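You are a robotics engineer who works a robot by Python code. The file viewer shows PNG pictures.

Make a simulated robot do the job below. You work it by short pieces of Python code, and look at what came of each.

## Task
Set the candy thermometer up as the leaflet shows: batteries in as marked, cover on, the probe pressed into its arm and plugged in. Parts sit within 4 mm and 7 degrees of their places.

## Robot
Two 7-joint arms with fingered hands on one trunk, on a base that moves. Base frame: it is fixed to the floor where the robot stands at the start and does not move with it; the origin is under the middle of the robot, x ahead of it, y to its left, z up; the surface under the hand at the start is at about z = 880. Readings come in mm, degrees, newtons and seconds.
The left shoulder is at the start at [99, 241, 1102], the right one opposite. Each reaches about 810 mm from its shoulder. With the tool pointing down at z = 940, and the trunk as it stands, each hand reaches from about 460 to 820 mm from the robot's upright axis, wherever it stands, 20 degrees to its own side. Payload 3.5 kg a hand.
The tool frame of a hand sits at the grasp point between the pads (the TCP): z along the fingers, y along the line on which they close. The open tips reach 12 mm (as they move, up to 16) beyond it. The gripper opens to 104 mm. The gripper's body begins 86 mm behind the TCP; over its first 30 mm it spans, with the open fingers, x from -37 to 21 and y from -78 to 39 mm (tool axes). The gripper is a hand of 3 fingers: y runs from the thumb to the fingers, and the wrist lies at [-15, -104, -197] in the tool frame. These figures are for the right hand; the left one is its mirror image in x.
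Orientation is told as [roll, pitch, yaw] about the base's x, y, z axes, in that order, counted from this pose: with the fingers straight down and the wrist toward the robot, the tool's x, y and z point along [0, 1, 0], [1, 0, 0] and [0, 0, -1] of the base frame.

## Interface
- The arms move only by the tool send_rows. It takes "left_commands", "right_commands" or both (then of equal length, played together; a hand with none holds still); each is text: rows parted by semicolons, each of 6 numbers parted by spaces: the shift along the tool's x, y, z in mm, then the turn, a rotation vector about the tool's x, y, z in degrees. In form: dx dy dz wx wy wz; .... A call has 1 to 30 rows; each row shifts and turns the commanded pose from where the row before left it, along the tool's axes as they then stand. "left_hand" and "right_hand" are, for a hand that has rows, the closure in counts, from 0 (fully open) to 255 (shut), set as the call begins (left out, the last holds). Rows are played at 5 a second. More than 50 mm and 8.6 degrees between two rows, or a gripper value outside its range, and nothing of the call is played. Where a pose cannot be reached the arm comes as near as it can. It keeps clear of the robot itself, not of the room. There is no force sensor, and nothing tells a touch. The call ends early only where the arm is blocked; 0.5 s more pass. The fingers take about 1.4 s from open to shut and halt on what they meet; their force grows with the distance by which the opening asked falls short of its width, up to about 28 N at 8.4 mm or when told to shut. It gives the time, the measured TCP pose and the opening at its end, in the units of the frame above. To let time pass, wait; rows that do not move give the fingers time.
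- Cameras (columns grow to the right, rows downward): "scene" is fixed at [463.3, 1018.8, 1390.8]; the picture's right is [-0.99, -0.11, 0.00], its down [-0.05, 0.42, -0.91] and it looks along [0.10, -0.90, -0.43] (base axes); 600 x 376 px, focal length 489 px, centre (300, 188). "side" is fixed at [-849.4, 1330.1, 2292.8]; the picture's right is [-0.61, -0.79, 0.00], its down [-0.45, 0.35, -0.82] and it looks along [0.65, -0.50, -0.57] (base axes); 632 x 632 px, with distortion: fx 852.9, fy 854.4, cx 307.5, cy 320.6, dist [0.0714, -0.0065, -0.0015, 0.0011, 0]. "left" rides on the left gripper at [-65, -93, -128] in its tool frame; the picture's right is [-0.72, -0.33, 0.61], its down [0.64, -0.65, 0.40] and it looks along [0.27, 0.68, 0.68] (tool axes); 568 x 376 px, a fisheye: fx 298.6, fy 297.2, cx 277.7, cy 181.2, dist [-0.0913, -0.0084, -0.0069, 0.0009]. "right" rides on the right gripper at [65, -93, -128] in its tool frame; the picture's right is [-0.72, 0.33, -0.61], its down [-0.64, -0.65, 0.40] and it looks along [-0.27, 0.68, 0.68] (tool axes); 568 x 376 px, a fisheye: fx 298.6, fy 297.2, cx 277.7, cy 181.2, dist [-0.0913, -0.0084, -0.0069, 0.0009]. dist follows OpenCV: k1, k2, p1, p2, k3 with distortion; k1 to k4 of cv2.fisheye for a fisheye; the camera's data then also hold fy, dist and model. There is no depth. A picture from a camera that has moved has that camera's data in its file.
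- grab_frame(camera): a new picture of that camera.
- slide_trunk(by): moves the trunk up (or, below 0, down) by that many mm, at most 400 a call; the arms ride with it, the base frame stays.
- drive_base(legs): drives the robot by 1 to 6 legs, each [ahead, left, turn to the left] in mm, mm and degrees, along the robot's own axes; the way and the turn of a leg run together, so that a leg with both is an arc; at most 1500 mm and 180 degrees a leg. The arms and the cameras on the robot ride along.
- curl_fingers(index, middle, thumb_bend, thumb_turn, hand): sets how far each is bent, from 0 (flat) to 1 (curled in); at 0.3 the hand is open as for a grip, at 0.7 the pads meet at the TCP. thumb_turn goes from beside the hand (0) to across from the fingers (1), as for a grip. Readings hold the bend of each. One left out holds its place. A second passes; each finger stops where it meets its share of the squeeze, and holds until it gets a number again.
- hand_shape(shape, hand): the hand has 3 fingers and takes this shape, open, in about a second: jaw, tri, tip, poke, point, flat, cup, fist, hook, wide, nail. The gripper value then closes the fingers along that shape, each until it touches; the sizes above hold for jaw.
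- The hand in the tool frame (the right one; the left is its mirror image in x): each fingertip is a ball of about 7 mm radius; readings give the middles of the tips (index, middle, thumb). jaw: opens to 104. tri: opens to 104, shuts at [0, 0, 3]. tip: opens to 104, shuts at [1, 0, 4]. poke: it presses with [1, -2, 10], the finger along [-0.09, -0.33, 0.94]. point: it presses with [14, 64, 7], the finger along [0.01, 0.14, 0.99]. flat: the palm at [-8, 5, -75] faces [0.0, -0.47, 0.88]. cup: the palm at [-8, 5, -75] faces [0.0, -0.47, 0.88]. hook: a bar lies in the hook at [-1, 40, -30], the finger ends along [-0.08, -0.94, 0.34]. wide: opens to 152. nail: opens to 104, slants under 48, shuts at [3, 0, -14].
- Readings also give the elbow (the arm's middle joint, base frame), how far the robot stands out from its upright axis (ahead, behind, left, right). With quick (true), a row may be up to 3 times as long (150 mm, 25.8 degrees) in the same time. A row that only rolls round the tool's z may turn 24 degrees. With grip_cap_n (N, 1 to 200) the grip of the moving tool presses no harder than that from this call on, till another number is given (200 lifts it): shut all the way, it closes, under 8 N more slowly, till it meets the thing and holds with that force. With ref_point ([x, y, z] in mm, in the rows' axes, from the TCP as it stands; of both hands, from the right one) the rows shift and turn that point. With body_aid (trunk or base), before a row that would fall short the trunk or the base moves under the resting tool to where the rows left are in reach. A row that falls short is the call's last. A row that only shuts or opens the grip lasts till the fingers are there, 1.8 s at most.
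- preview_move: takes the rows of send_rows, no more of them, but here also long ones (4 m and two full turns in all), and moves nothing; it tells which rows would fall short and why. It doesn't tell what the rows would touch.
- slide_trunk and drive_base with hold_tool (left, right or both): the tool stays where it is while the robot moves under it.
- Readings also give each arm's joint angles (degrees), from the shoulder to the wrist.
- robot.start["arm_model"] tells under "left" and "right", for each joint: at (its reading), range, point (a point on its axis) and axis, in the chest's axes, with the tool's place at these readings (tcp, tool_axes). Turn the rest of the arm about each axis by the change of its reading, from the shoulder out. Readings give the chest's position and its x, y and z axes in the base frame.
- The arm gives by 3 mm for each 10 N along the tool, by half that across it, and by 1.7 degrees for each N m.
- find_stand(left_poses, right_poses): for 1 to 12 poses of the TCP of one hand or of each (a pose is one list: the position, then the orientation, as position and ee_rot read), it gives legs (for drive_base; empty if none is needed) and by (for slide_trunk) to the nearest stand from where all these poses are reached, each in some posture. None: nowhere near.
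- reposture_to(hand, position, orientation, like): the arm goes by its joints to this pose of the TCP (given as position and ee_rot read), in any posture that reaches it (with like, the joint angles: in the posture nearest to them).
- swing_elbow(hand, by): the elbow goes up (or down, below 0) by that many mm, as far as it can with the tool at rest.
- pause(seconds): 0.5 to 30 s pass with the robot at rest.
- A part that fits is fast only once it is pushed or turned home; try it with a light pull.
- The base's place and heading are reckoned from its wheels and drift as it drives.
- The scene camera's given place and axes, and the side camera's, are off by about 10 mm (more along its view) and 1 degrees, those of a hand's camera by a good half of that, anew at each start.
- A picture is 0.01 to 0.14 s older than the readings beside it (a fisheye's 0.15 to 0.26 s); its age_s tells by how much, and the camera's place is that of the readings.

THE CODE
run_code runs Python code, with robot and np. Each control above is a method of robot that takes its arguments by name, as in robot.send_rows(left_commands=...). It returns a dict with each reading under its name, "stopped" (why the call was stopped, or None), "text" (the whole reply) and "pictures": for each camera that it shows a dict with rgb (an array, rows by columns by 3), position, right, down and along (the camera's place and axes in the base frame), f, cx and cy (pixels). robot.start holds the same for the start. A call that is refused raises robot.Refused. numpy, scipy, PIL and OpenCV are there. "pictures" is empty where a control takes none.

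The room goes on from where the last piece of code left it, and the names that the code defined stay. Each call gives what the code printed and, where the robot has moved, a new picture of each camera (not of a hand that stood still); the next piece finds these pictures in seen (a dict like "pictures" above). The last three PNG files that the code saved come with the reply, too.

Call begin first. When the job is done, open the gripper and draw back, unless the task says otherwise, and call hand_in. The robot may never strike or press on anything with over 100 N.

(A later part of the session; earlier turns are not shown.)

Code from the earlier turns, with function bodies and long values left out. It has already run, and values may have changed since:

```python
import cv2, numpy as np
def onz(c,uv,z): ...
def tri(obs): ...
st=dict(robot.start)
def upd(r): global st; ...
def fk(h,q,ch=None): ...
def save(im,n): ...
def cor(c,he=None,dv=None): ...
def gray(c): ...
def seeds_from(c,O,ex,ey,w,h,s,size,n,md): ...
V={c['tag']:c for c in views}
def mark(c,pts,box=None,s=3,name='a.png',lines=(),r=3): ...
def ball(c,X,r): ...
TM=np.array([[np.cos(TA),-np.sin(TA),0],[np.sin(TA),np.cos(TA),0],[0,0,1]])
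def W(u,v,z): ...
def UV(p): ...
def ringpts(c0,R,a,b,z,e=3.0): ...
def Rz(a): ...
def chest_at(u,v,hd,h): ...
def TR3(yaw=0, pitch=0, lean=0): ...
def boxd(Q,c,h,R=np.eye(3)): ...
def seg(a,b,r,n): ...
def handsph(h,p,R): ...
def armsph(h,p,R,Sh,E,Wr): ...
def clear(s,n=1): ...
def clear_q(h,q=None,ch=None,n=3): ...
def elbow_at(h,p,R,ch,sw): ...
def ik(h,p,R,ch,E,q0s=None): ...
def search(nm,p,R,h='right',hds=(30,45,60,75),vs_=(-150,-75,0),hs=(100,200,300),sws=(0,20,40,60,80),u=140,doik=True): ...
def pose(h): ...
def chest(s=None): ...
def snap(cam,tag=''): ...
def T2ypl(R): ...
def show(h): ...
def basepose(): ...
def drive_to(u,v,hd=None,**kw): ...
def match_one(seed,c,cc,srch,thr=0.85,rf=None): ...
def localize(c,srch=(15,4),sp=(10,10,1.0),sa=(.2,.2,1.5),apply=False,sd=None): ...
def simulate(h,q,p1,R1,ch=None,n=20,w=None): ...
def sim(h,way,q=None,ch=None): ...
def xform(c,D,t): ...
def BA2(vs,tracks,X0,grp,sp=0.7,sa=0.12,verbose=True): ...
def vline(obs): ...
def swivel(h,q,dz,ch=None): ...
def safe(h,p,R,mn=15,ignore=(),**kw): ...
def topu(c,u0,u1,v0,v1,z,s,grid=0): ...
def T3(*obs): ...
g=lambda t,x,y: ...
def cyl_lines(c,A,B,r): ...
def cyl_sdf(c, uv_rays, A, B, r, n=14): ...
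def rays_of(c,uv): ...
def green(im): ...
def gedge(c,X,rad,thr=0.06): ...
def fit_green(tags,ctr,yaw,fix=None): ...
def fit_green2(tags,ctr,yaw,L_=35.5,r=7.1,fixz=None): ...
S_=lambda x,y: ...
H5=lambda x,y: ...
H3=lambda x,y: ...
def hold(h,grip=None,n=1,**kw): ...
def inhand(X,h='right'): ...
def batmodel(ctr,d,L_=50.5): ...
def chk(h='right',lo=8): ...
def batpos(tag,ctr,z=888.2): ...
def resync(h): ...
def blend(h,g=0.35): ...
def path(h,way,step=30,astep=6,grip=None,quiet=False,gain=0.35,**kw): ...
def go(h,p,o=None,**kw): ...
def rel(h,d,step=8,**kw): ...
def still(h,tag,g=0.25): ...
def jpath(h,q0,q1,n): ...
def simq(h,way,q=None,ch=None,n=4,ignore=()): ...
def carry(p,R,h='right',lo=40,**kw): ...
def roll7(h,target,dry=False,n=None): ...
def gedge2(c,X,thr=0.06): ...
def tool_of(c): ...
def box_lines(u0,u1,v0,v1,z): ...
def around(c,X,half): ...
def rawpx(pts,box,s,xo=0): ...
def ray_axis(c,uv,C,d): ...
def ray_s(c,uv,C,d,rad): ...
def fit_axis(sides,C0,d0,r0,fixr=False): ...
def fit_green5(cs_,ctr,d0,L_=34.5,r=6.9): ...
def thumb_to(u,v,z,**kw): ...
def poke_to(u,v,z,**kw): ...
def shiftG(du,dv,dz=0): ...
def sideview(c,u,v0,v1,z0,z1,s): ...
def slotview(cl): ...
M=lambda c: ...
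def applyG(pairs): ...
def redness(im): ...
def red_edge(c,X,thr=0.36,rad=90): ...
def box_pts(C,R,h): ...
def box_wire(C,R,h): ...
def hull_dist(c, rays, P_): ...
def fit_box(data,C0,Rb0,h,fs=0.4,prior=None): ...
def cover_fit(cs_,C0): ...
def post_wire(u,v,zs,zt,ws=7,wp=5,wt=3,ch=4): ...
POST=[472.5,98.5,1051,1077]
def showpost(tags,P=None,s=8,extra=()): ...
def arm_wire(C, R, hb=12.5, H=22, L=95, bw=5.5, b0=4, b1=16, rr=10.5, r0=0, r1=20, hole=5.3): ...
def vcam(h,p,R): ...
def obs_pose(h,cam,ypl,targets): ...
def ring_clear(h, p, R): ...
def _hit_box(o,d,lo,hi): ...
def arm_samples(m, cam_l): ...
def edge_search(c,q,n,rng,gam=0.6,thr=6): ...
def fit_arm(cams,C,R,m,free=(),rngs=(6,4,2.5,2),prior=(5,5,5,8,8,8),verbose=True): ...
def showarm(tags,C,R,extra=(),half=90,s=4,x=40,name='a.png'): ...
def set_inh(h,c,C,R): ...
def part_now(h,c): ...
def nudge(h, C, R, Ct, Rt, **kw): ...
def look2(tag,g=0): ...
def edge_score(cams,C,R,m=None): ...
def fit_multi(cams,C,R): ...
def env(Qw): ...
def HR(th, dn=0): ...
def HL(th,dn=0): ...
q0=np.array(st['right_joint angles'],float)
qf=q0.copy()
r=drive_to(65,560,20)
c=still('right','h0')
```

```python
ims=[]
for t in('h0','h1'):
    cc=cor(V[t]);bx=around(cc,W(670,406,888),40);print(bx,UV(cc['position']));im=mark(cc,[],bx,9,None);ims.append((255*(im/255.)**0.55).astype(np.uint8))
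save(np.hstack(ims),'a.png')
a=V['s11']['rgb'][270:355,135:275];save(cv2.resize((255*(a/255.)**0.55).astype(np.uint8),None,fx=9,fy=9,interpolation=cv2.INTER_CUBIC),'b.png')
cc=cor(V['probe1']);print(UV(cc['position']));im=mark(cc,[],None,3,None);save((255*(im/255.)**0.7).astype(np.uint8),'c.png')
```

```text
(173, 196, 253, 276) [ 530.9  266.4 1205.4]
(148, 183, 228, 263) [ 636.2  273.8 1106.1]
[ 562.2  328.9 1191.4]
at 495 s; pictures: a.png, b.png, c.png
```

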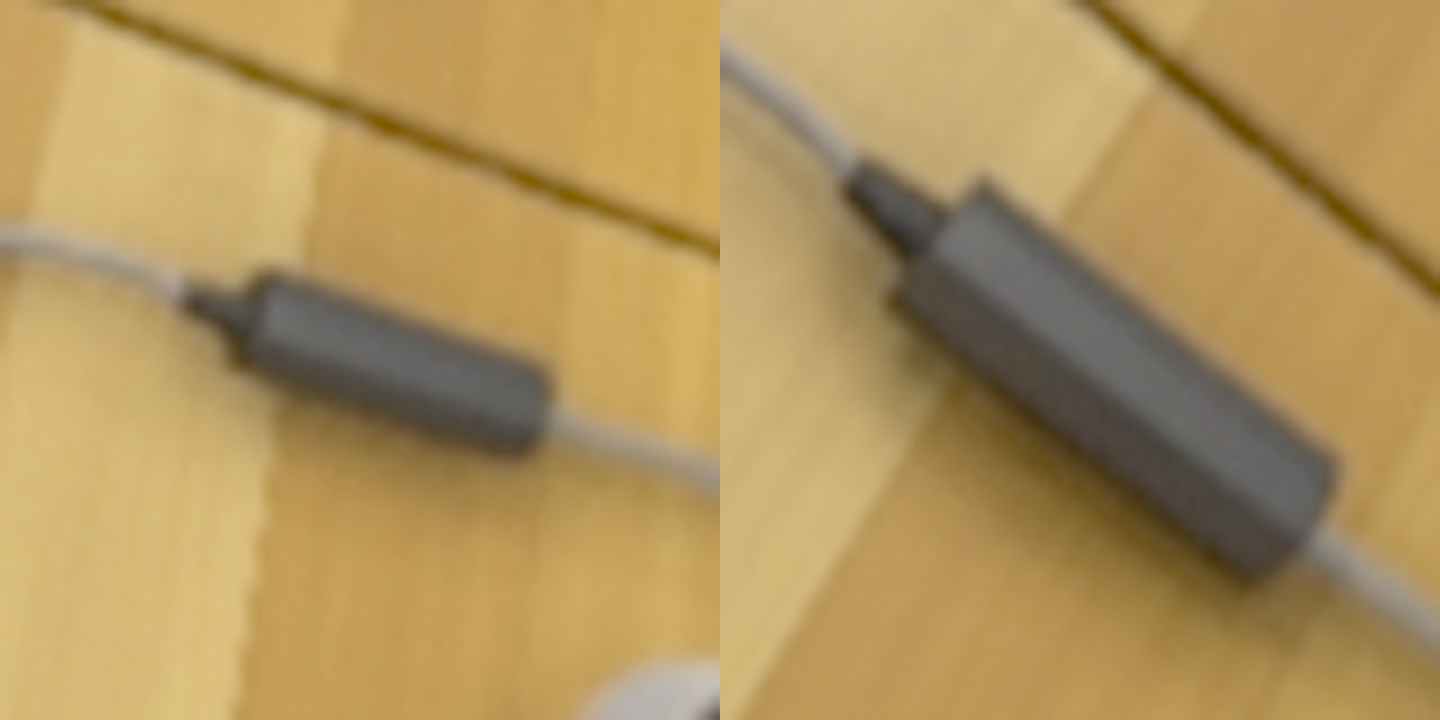

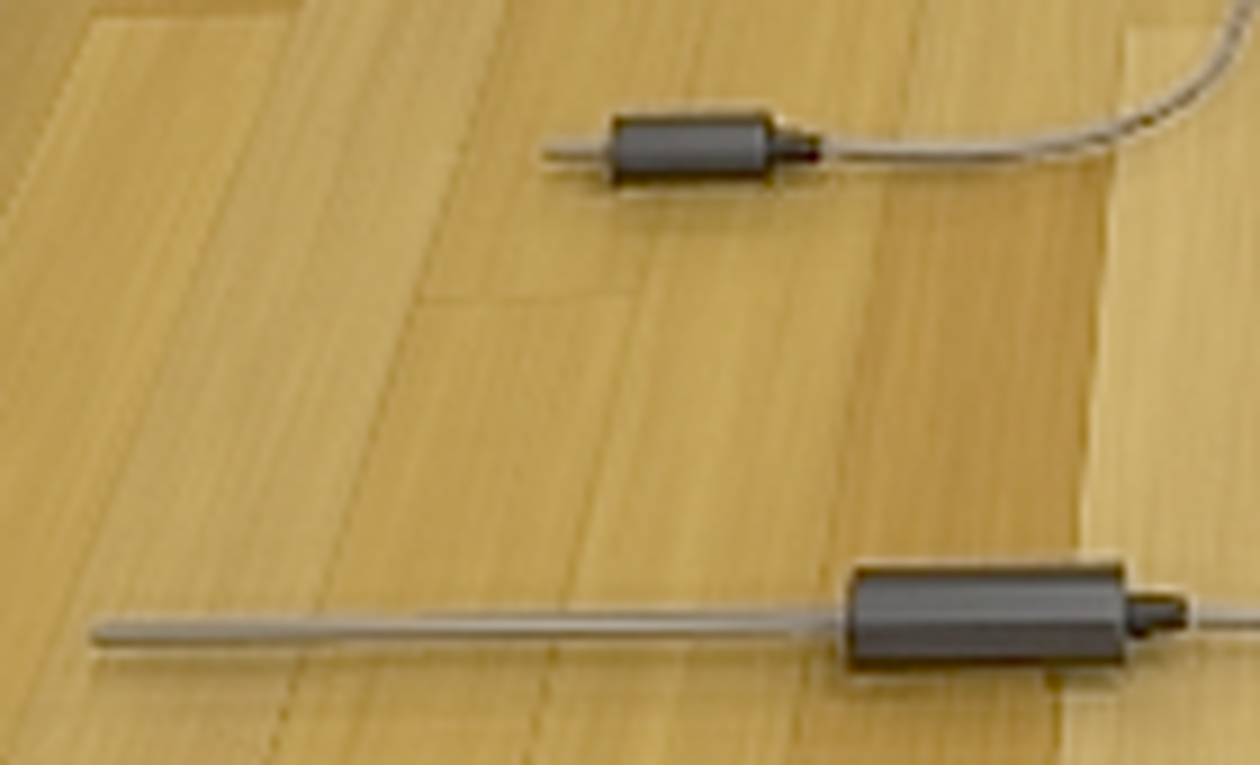

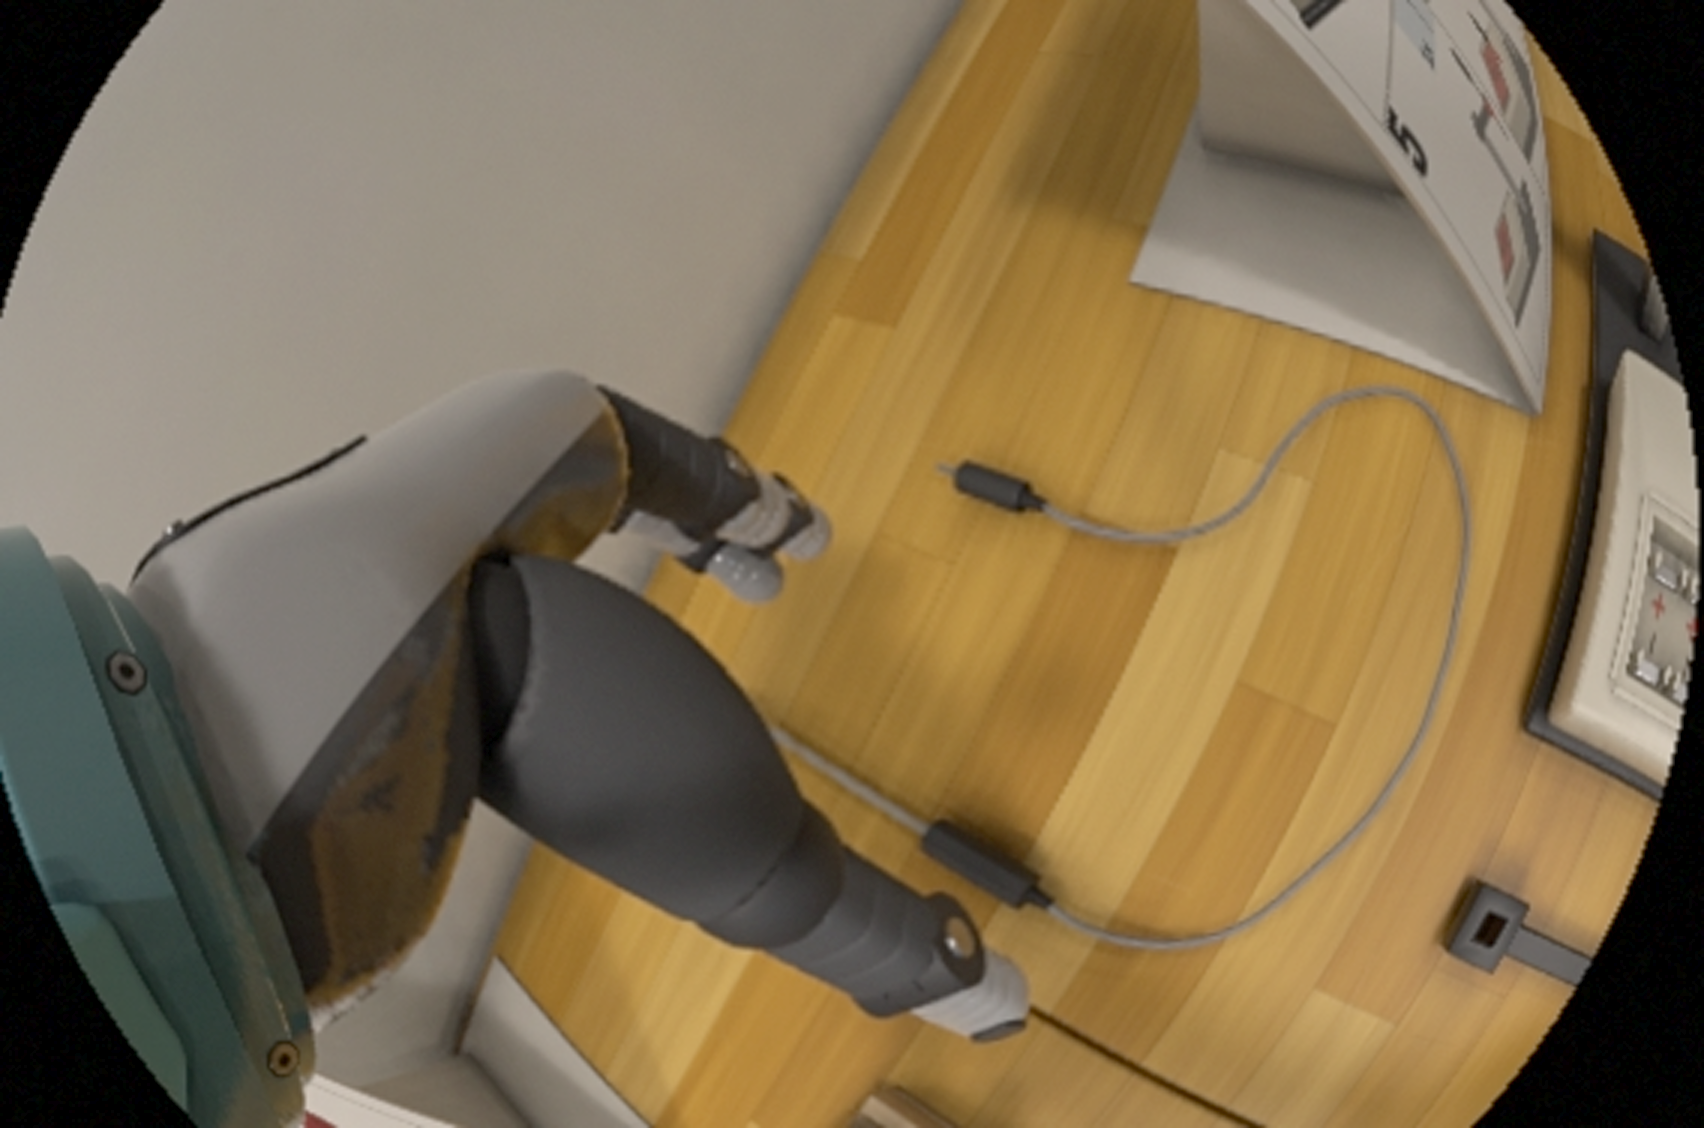

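```python
safe('right',W(625,400,925),TR3(55,-3,0),step=20)
c2=still('right','h2')
safe('right',W(680,403,925),TR3(90,-3,0),step=20)
c3=still('right','h3')
ims=[]
for t in('h2','h3'):
    cc=cor(V[t]);bx=around(cc,W(666,406,888),50);print(bx,UV(cc['position']));im=mark(cc,[],bx,8,None);ims.append((255*(im/255.)**0.55).astype(np.uint8))
save(np.hstack(ims),'a.png')
```

```text
right uvz [624.8 399.  925. ] ypl [55.2 -2.6  0. ] w 36.1 J [ 44.  67. -64.  93.  82. -32. -18.] elb [ 369.  131. 1215.] [(68, 'table', 'fing'), (98, 'post', 'fore'), (101, 'beam', 'fore')]
right uvz [680.2 403.1 925.8] ypl [89.9 -3.   0. ] w 36.1 J [ 56.  45. -57.  49. 109. -68. -84.] elb [ 431.  225. 1190.] [(68, 'table', 'fing'), (72, 'leaf', 'fore'), (103, 'post', 'elbow')]
(227, 199, 327, 299) [ 521.9  355.8 1046.7]
(167, 194, 267, 294) [ 618.3  308.4 1047.2]
at 500 s; pictures: scene, right, side, a.png
```

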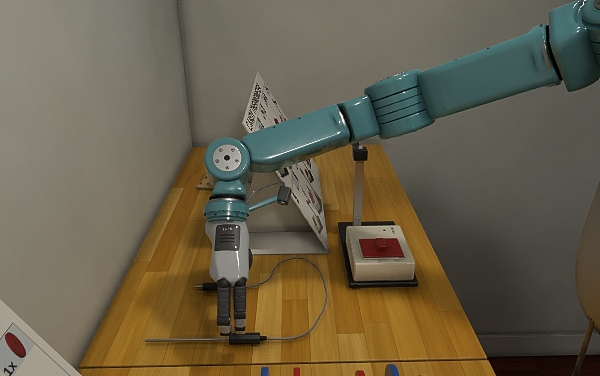

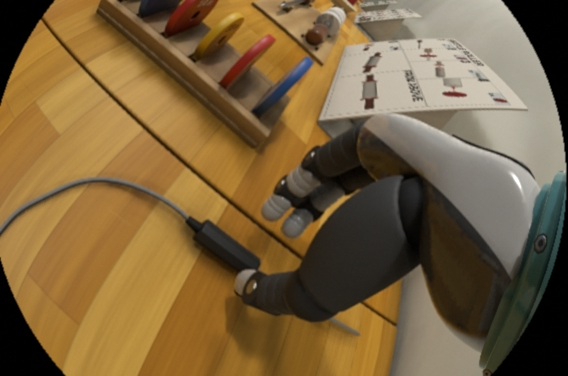

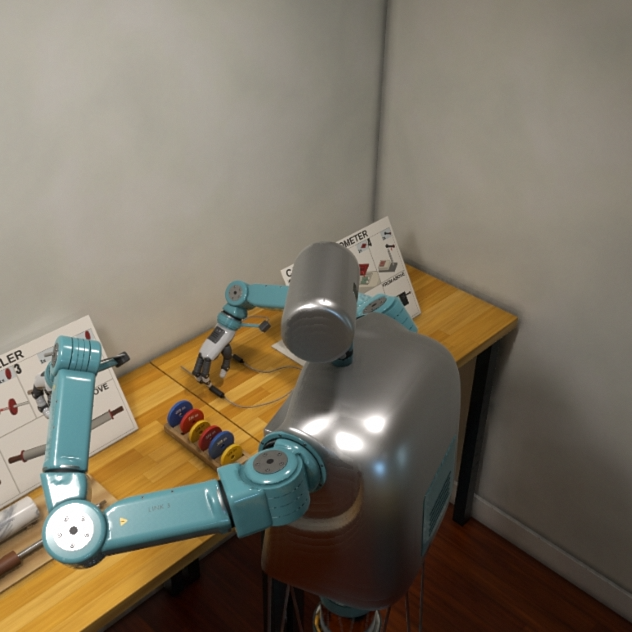

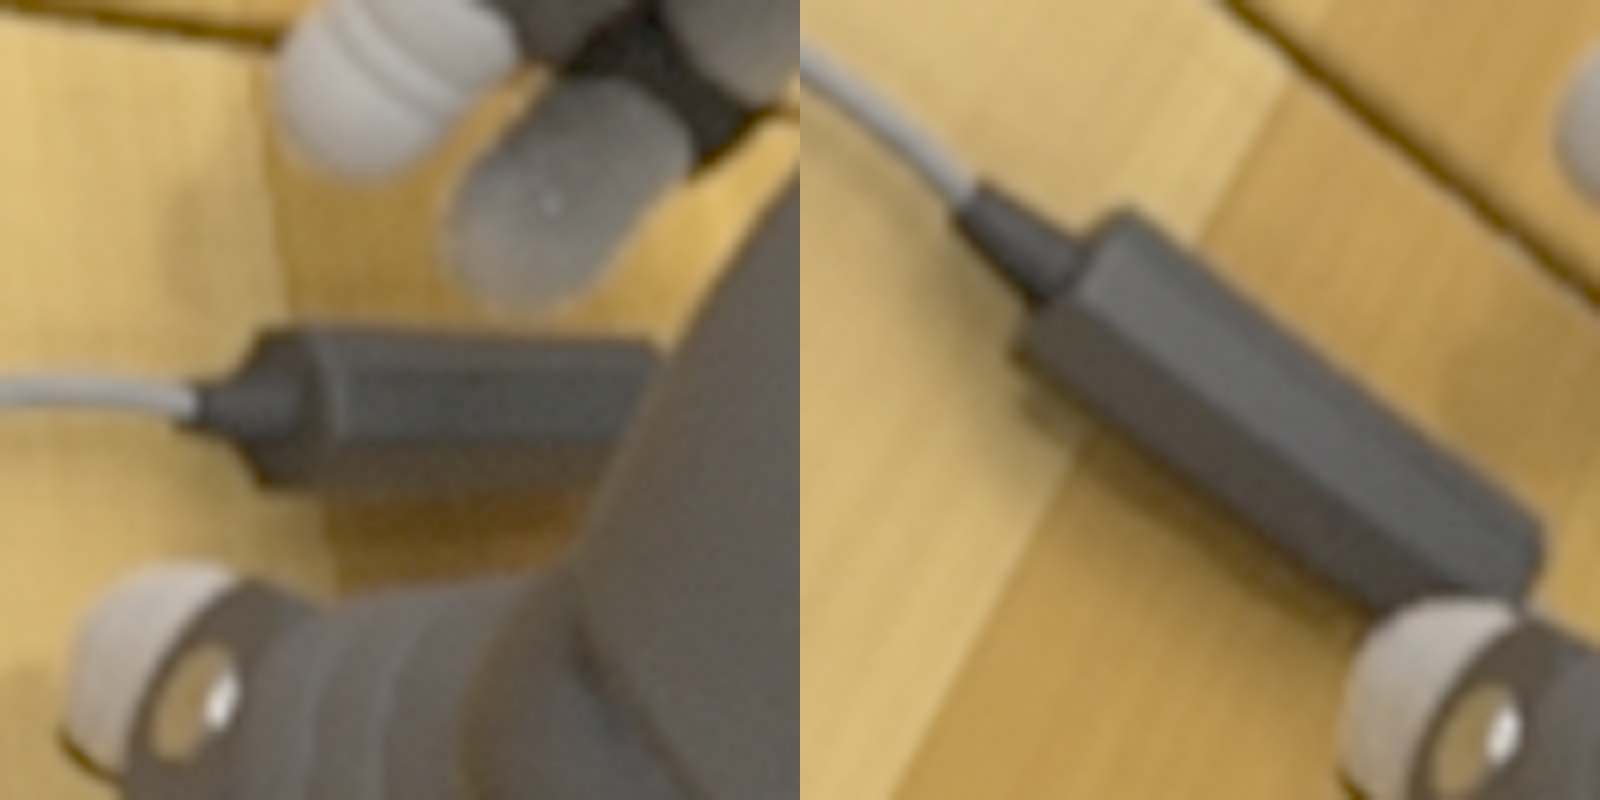

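```python
obs=[(cor(V['h0']),rawpx([(185,296)],(173,196,253,276),9)[0]),(cor(V['h1']),rawpx([(853,172)],(148,183,228,263),9,720)[0]),(cor(V['h2']),rawpx([(193,405)],(227,199,327,299),8)[0]),(cor(V['h3']),rawpx([(968,198)],(167,194,267,294),8,800)[0])]
X,e=tri(obs);print(UV(X).round(2),np.round(e,2))
for c_,uv in obs:print(UV(onz(c_,uv,888.5)).round(2))
print('tip',UV(onz(cor(V['h3']),np.array([358,333.]),888.5)).round(1))
save(np.hstack([sideview(cor(V['h2']),u,385,425,870,910,16) for u in(649,651)]),'a.png')
save(np.hstack([topu(cor(V[t]),630,710,385,425,888.5,10,10) for t in('h1','h2','h3')]),'b.png')
```

```text
[640.3 405.4 890.6] [0.5 0.6 0.6 0.7]
[641.5 406.7 888.5]
[640.2 406.  888.5]
[641.4 405.6 888.5]
[640.5 407.1 888.5]
tip [818.7 409.  888.5]
at 500 s; pictures: a.png, b.png
```

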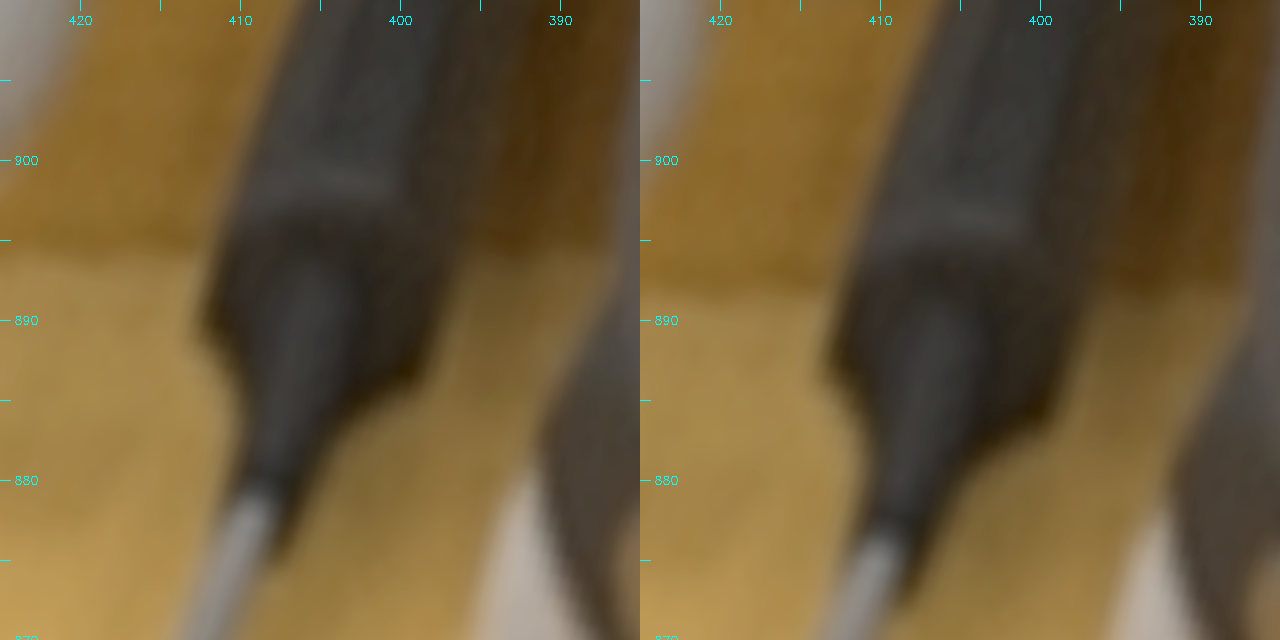

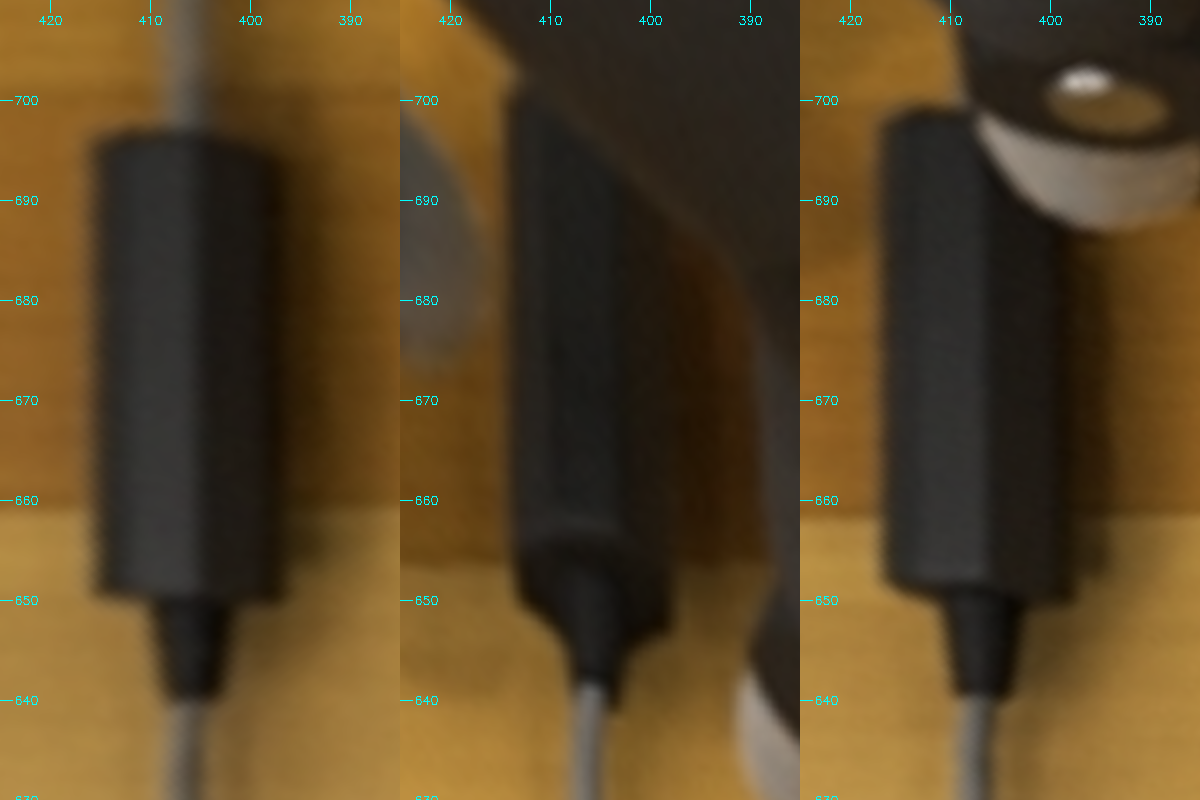

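```python
Rp9=TR3(90.6,-3,0)
safe('right',W(668.5,406.3,905),Rp9,step=10,ignore=('table',))
safe('right',W(668.5,406.3,893),Rp9,step=5,ignore=('table',))
c=still('right','h4')
def prism_wire(C,R,r=7.5,L=46,rod=122,rr=2.4,n=8,sr=10):
    # C: centre of the face where the rod leaves; R z column: toward the cord
    T=lambda x,y,z:C+R@np.array([x,y,z],float);Rc=r/np.cos(np.pi/n);th=np.arange(n+1)*2*np.pi/n+np.pi/n
    Ls=[[T(Rc*np.cos(t),Rc*np.sin(t),z) for t in th] for z in(0,L)]
    Ls+=[[T(Rc*np.cos(t),Rc*np.sin(t),0),T(Rc*np.cos(t),Rc*np.sin(t),L)] for t in th[:-1]]
    Ls+=[[T(0,0,0),T(0,0,-rod)],[T(0,0,L),T(0,0,L+sr)]]
    t2=np.linspace(0,6.2832,13);Ls.append([T(rr*np.cos(t),rr*np.sin(t),-rod) for t in t2]);return Ls
Ch=W(696.5,406.8,888.5);Rh=TM@Rz(0.6)@np.array([[0,0,-1],[0,1,0],[1,0,0.]])
tp,tR=tool_of(c);print(UV(tp),tR.T@(Ch-tp))
cc=cor(c);im=mark(cc,[],(180,170,440,370),5,None,lines=prism_wire(Ch,Rh));save((255*(im/255.)**0.55).astype(np.uint8),'a.png')
```

```text
right uvz [668.4 406.5 904.2] ypl [90.4 -2.9  0. ] w 36.1 J [ 53.  45. -57.  50. 109. -66. -85.] elb [ 425.  227. 1180.] [(48, 'table', 'fing'), (74, 'leaf', 'fore'), (96, 'post', 'elbow')]
right uvz [668.7 407.4 893.2] ypl [90.7 -3.1 -0. ] w 36.1 J [ 53.  43. -56.  47. 109. -66. -87.] elb [ 425.  233. 1177.] [(37, 'table', 'fing'), (75, 'leaf', 'fore'), (99, 'post', 'elbow')]
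[668.7 407.7 893.5] [-27.8  -1.5   4.9]
at 502 s; pictures: scene, right, side, a.png
```

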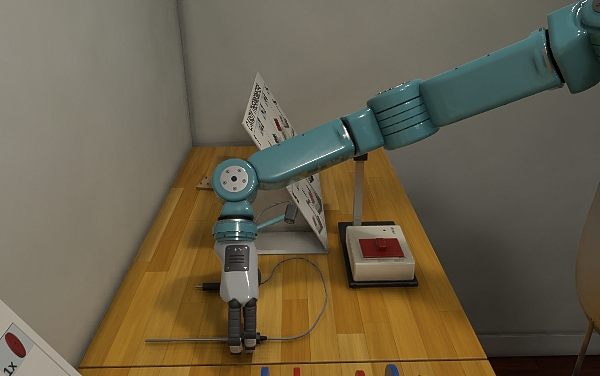

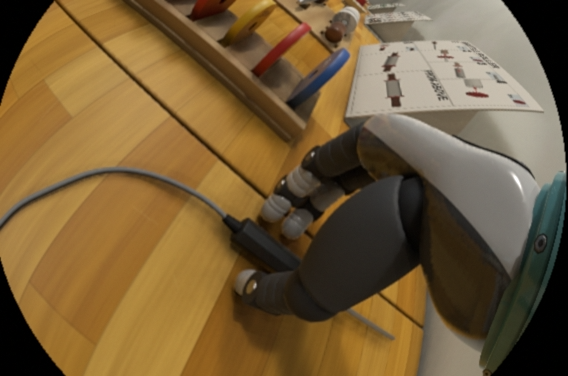

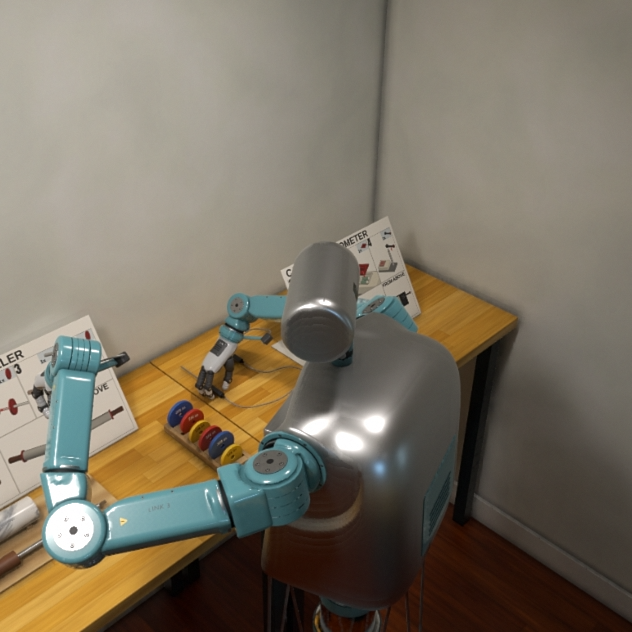

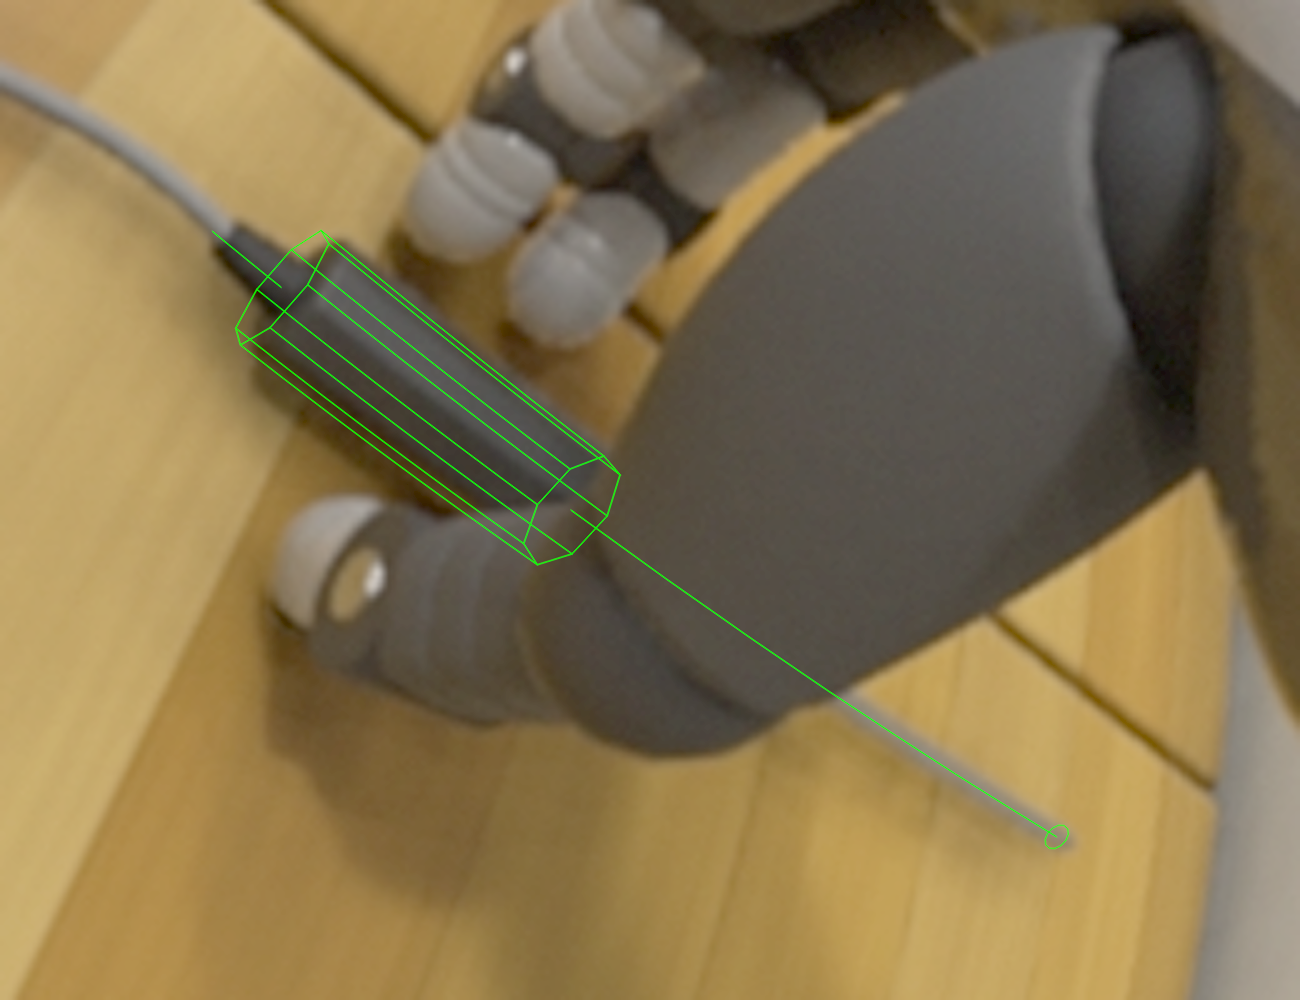

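```python
rel('right',[2,-0.5,-1.5],gain=0)
hold('right',255,n=1,grip_cap_n=6)
hold('right',255,n=2,grip_cap_n=15)
c=snap('right','h5')
rel('right',[0,0,25],step=6,gain=0)
c=still('right','h6');print(st['right_gripper_width'],st['right_fingertips'])
ims=[]
for t in('h5','h6'):
    cc=cor(V[t]);tp,tR=tool_of(V[t]);C_=tp+tR@np.array([-28,-0.5,3.8]);R_=tR@np.array([[0,0,1],[0,1,0],[-1,0,0.]])
    im=mark(cc,[],(200,170,420,370),4,None,lines=prism_wire(C_,R_));ims.append((255*(im/255.)**0.55).astype(np.uint8))
save(np.hstack(ims),'a.png')
```

```text
right uvz [669.4 407.2 893.1] ypl [90.8 -3.1  0.1] w 36.3 J [ 53.  43. -56.  46. 109. -67. -88.] elb [ 428.  236. 1177.] [(37, 'table', 'fing'), (75, 'leaf', 'fore'), (102, 'post', 'elbow')]
right w 13.3 [[6.4, 10.3, 3.6], [-11.6, 10.7, 4.0], [-0.1, -17.3, 3.3]]
right w 12.0 [[5.9, 10.2, 4.2], [-10.0, 9.8, 4.8], [0.0, -15.9, 2.8]]
right uvz [670.4 405.7 917.8] ypl [90.8 -3.1  0. ] w 11.3 J [ 55.  47. -59.  52. 110. -66. -84.] elb [ 429.  222. 1188.] [(62, 'table', 'fing'), (73, 'leaf', 'fore'), (98, 'post', 'elbow')]
11.3 [[5.9, 10.2, 4.2], [-9.6, 10.0, 3.8], [0.0, -15.9, 2.8]]
at 507 s; pictures: scene, right, side, a.png
```

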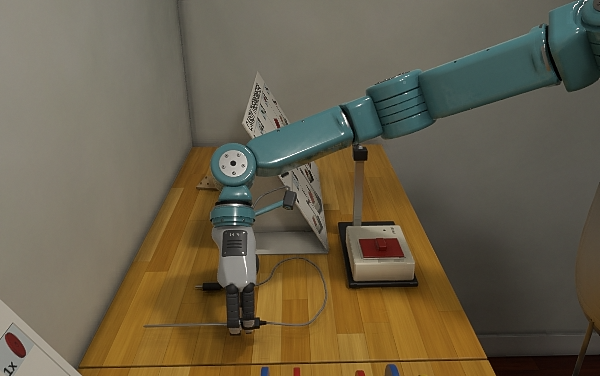

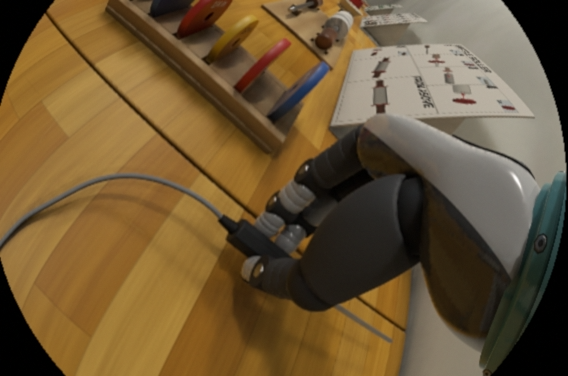

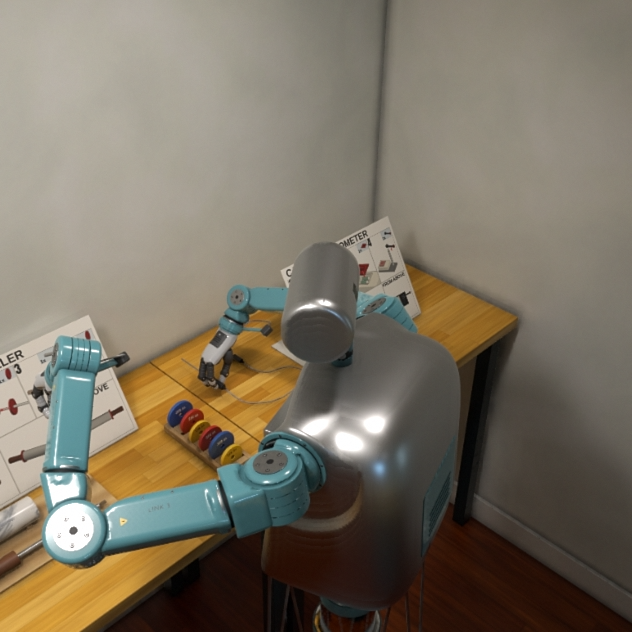

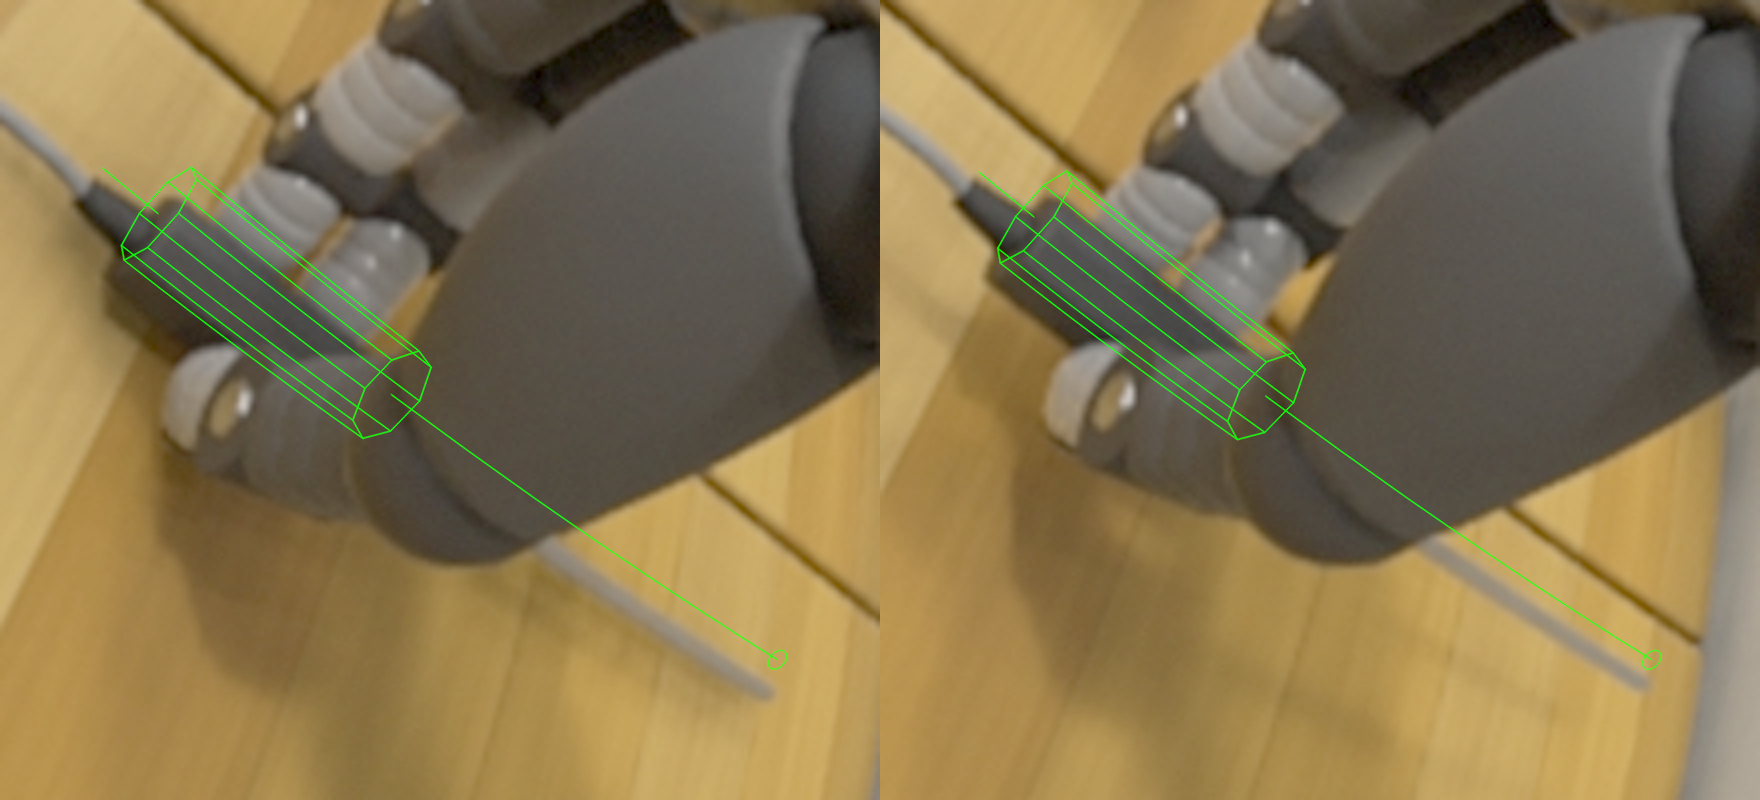

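```python
def cmp(tags,box,s=4,name='a.png'):
    ims=[(255*(cv2.resize(V[t]['rgb'][box[1]:box[3],box[0]:box[2]],None,fx=s,fy=s,interpolation=cv2.INTER_CUBIC)/255.)**0.55).astype(np.uint8) for t in tags]
    for im in ims:
        for x in range(0,im.shape[1],100):
            for y in range(0,im.shape[0],100):cv2.drawMarker(im,(x,y),(0,255,0),cv2.MARKER_CROSS,8,1)
    save(np.hstack(ims),name)
rel('right',[-15,0,0],step=15,gain=0,quiet=True);rel('right',[15,0,0],step=15,gain=0,quiet=True)
upd(robot.pause(seconds=3));c=snap('right','h7');print(st['right_gripper_width'],st['right_fingertips'])
upd(robot.pause(seconds=4));c=snap('right','h8');print(st['right_gripper_width'],st['right_fingertips'])
cmp(['h6','h7','h8'],(205,195,405,355),3)
```

```text
11.3 [[5.9, 10.2, 4.2], [-11.6, 10.3, 4.0], [0.0, -15.9, 2.8]]
11.4 [[5.9, 10.2, 4.2], [-11.6, 10.3, 4.0], [0.1, -15.6, 2.0]]
at 515 s; pictures: scene, side, a.png
```

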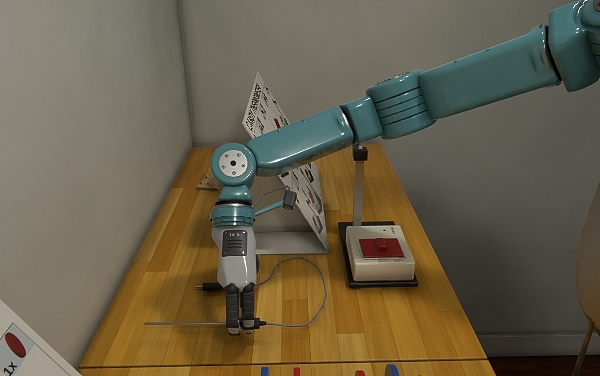

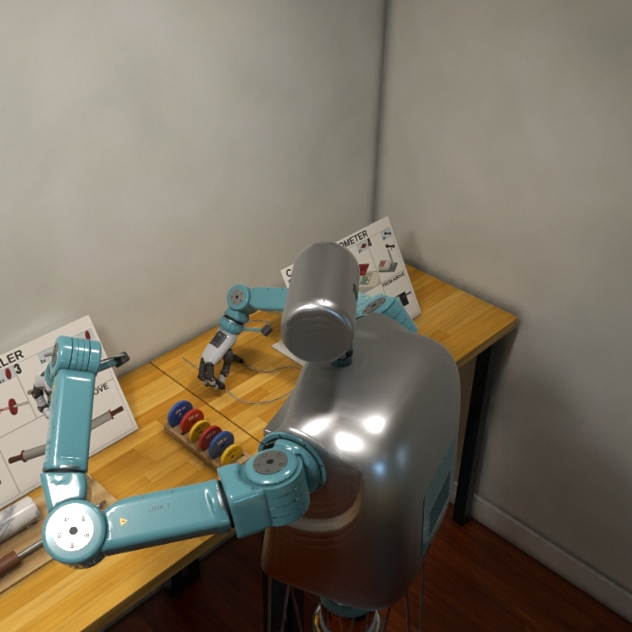

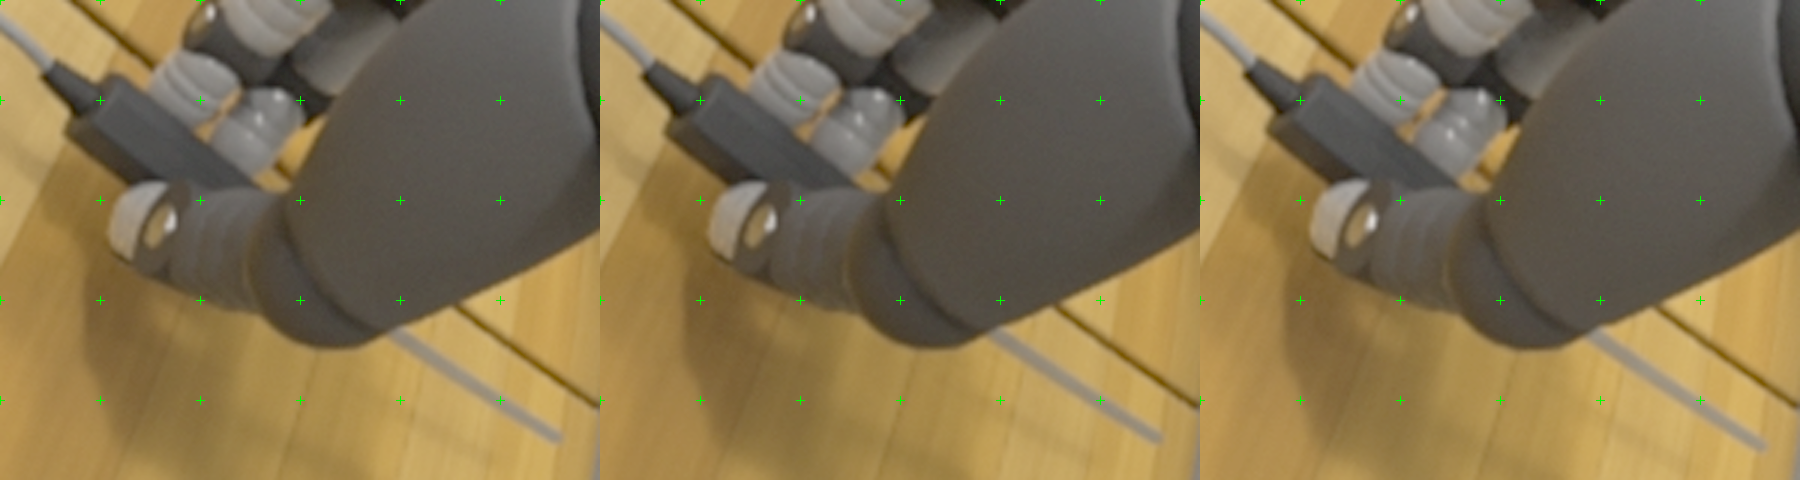

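```python
q=sim('right',[(W(610,400,1100),Rp9)])
ch=chest_at(-70,559,0,205)
q=simulate('right',q,W(474,400,1100),Rp9,ch)[-1][0];print(q.round())
for th in(75,90):
    q2=sim('right',[(W(480,380,1200),Rp9),(W(480,380,1235),HR(th)),(W(380,380,1238),HR(th))],q,ch)
    for b in[(-100,220,0,205),(-60,240,0,205)]:
        print(b);sim('right',[(W(473,3,1235),HR(th)),(W(473,3,1160),HR(th)),(W(473,3,1090),HR(th))],q2,chest_at(*b))
save(cv2.resize(V['behind']['rgb'],None,fx=2,fy=2),'a.png');print(UV(V['behind']['position']),UV(V['behind']['along']))
```

```text
sim [ 610.  400. 1100.] [ 64.  68. -55.  91. 111. -73. -55.] err 0 elb [ 392.  135. 1263.] min (72, 'table', 'fing') end [(134, 'wedge', 'fore'), (137, 'post', 'elbow')]
[ 77.  32. -62.  66. 104. -82. -61.]
 sim [ 480.  380. 1200.] [ 88.  31. -59.  60. 107. -92. -59.] err 0 elb [ 246.  183. 1299.] min (191, 'wedge', 'flange') end [(214, 'wedge', 'flange'), (256, 'post', 'elbow')]
 sim [ 480.  380. 1235.] [ 59.  66. -65. 110. 137.   4.  28.] err 0 elb [ 101.   53. 1236.] min (148, 'post', 'wrist') end [(182, 'post', 'wrist'), (186, 'beam', 'wrist')]
 sim [ 380.  380. 1238.] [ 48.  82. -61. 133. 131.  15.  34.] err 0 elb [  31.   23. 1270.] min (185, 'post', 'wrist') end [(229, 'post', 'palm'), (233, 'beam', 'palm')]
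(-100, 220, 0, 205)
 sim [ 473.    3. 1235.] [ 45.  61. -43. 102. 123. -10.  37.] err 0 elb [  67. -276. 1201.] min (74, 'rwall', 'elbow') end [(113, 'rwall', 'elbow'), (151, 'beam', 'fing')]
 sim [ 473.    3. 1160.] [ 28.  50. -28.  95. 126. -17.  19.] err 0 elb [  54. -243. 1135.] min (82, 'beam', 'fing') end [(82, 'beam', 'fing'), (135, 'post', 'fing')]
 sim [ 473.    3. 1090.] [ 21.  39. -20.  86. 128. -25.   4.] err 0 elb [  45. -202. 1088.] min (31, 'beam', 'fing') end [(31, 'beam', 'fing'), (111, 'post', 'fing')]
(-60, 240, 0, 205)
 sim [ 473.    3. 1235.] [ 23.  61. -18. 109. 109. -17.  47.] err 0 elb [  64. -259. 1172.] min (94, 'rwall', 'elbow') end [(130, 'rwall', 'elbow'), (151, 'beam', 'fing')]
 sim [ 473.    3. 1160.] [ 14.  48. -11. 103. 114. -23.  28.] err 0 elb [  50. -221. 1111.] min (82, 'beam', 'fing') end [(82, 'beam', 'fing'), (135, 'post', 'fing')]
 sim [ 473.    3. 1090.] [ 10.  37.  -6.  93. 118. -31.  11.] err 0 elb [  42. -178. 1070.] min (31, 'beam', 'fing') end [(31, 'beam', 'fing'), (111, 'post', 'fing')]
 sim [ 480.  380. 1200.] [ 88.  31. -59.  60. 107. -92. -59.] err 0 elb [ 246.  183. 1299.] min (191, 'wedge', 'flange') end [(214, 'wedge', 'flange'), (256, 'post', 'elbow')]
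 sim [ 480.  380. 1235.] [ 48.  57. -44.  96. 142. -26.  17.] err 0 elb [ 118.   77. 1195.] min (133, 'post', 'wrist') end [(141, 'post', 'wrist'), (146, 'beam', 'wrist')]
 sim [ 380.  380. 1238.] [ 25.  72. -29. 120. 152. -16.  10.] err 0 elb [  37.   36. 1218.] min (143, 'post', 'wrist') end [(206, 'post', 'flange'), (209, 'beam', 'wrist')]
(-100, 220, 0, 205)
 sim [ 473.    3. 1235.] [ 50.  55. -41.  85. 144. -36.  14.] err 0 elb [  97. -256. 1193.] min (88, 'rwall', 'elbow') end [(133, 'rwall', 'elbow'), (151, 'beam', 'fing')]
 sim [ 473.    3. 1160.] [ 41.  49. -37.  78. 146. -39.   2.] err 0 elb [  92. -236. 1155.] min (82, 'beam', 'fing') end [(82, 'beam', 'fing'), (137, 'leaf', 'fing')]
 sim [ 473.    3. 1090.] [ 37.  42. -35.  68. 148. -45.  -9.] err 0 elb [  94. -210. 1125.] min (31, 'beam', 'fing') end [(31, 'beam', 'fing'), (103, 'leaf', 'fing')]
(-60, 240, 0, 205)
 sim [ 473.    3. 1235.] [ 40.  62. -35.  94. 148. -35.  12.] err 0 elb [  97. -259. 1198.] min (107, 'rwall', 'elbow') end [(130, 'rwall', 'elbow'), (151, 'beam', 'fing')]
 sim [ 473.    3. 1160.] [ 32.  56. -32.  87. 150. -38.  -0.] err 0 elb [  93. -241. 1159.] min (82, 'beam', 'fing') end [(82, 'beam', 'fing'), (137, 'leaf', 'fing')]
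 sim [ 473.    3. 1090.] [ 28.  48. -30.  77. 151. -44. -10.] err 0 elb [  94. -216. 1126.] min (31, 'beam', 'fing') end [(31, 'beam', 'fing'), (103, 'leaf', 'fing')]
[ -30.2  473.3 1408.8] [ 0.2  0.7 -0.7]
at 515 s; pictures: a.png
```

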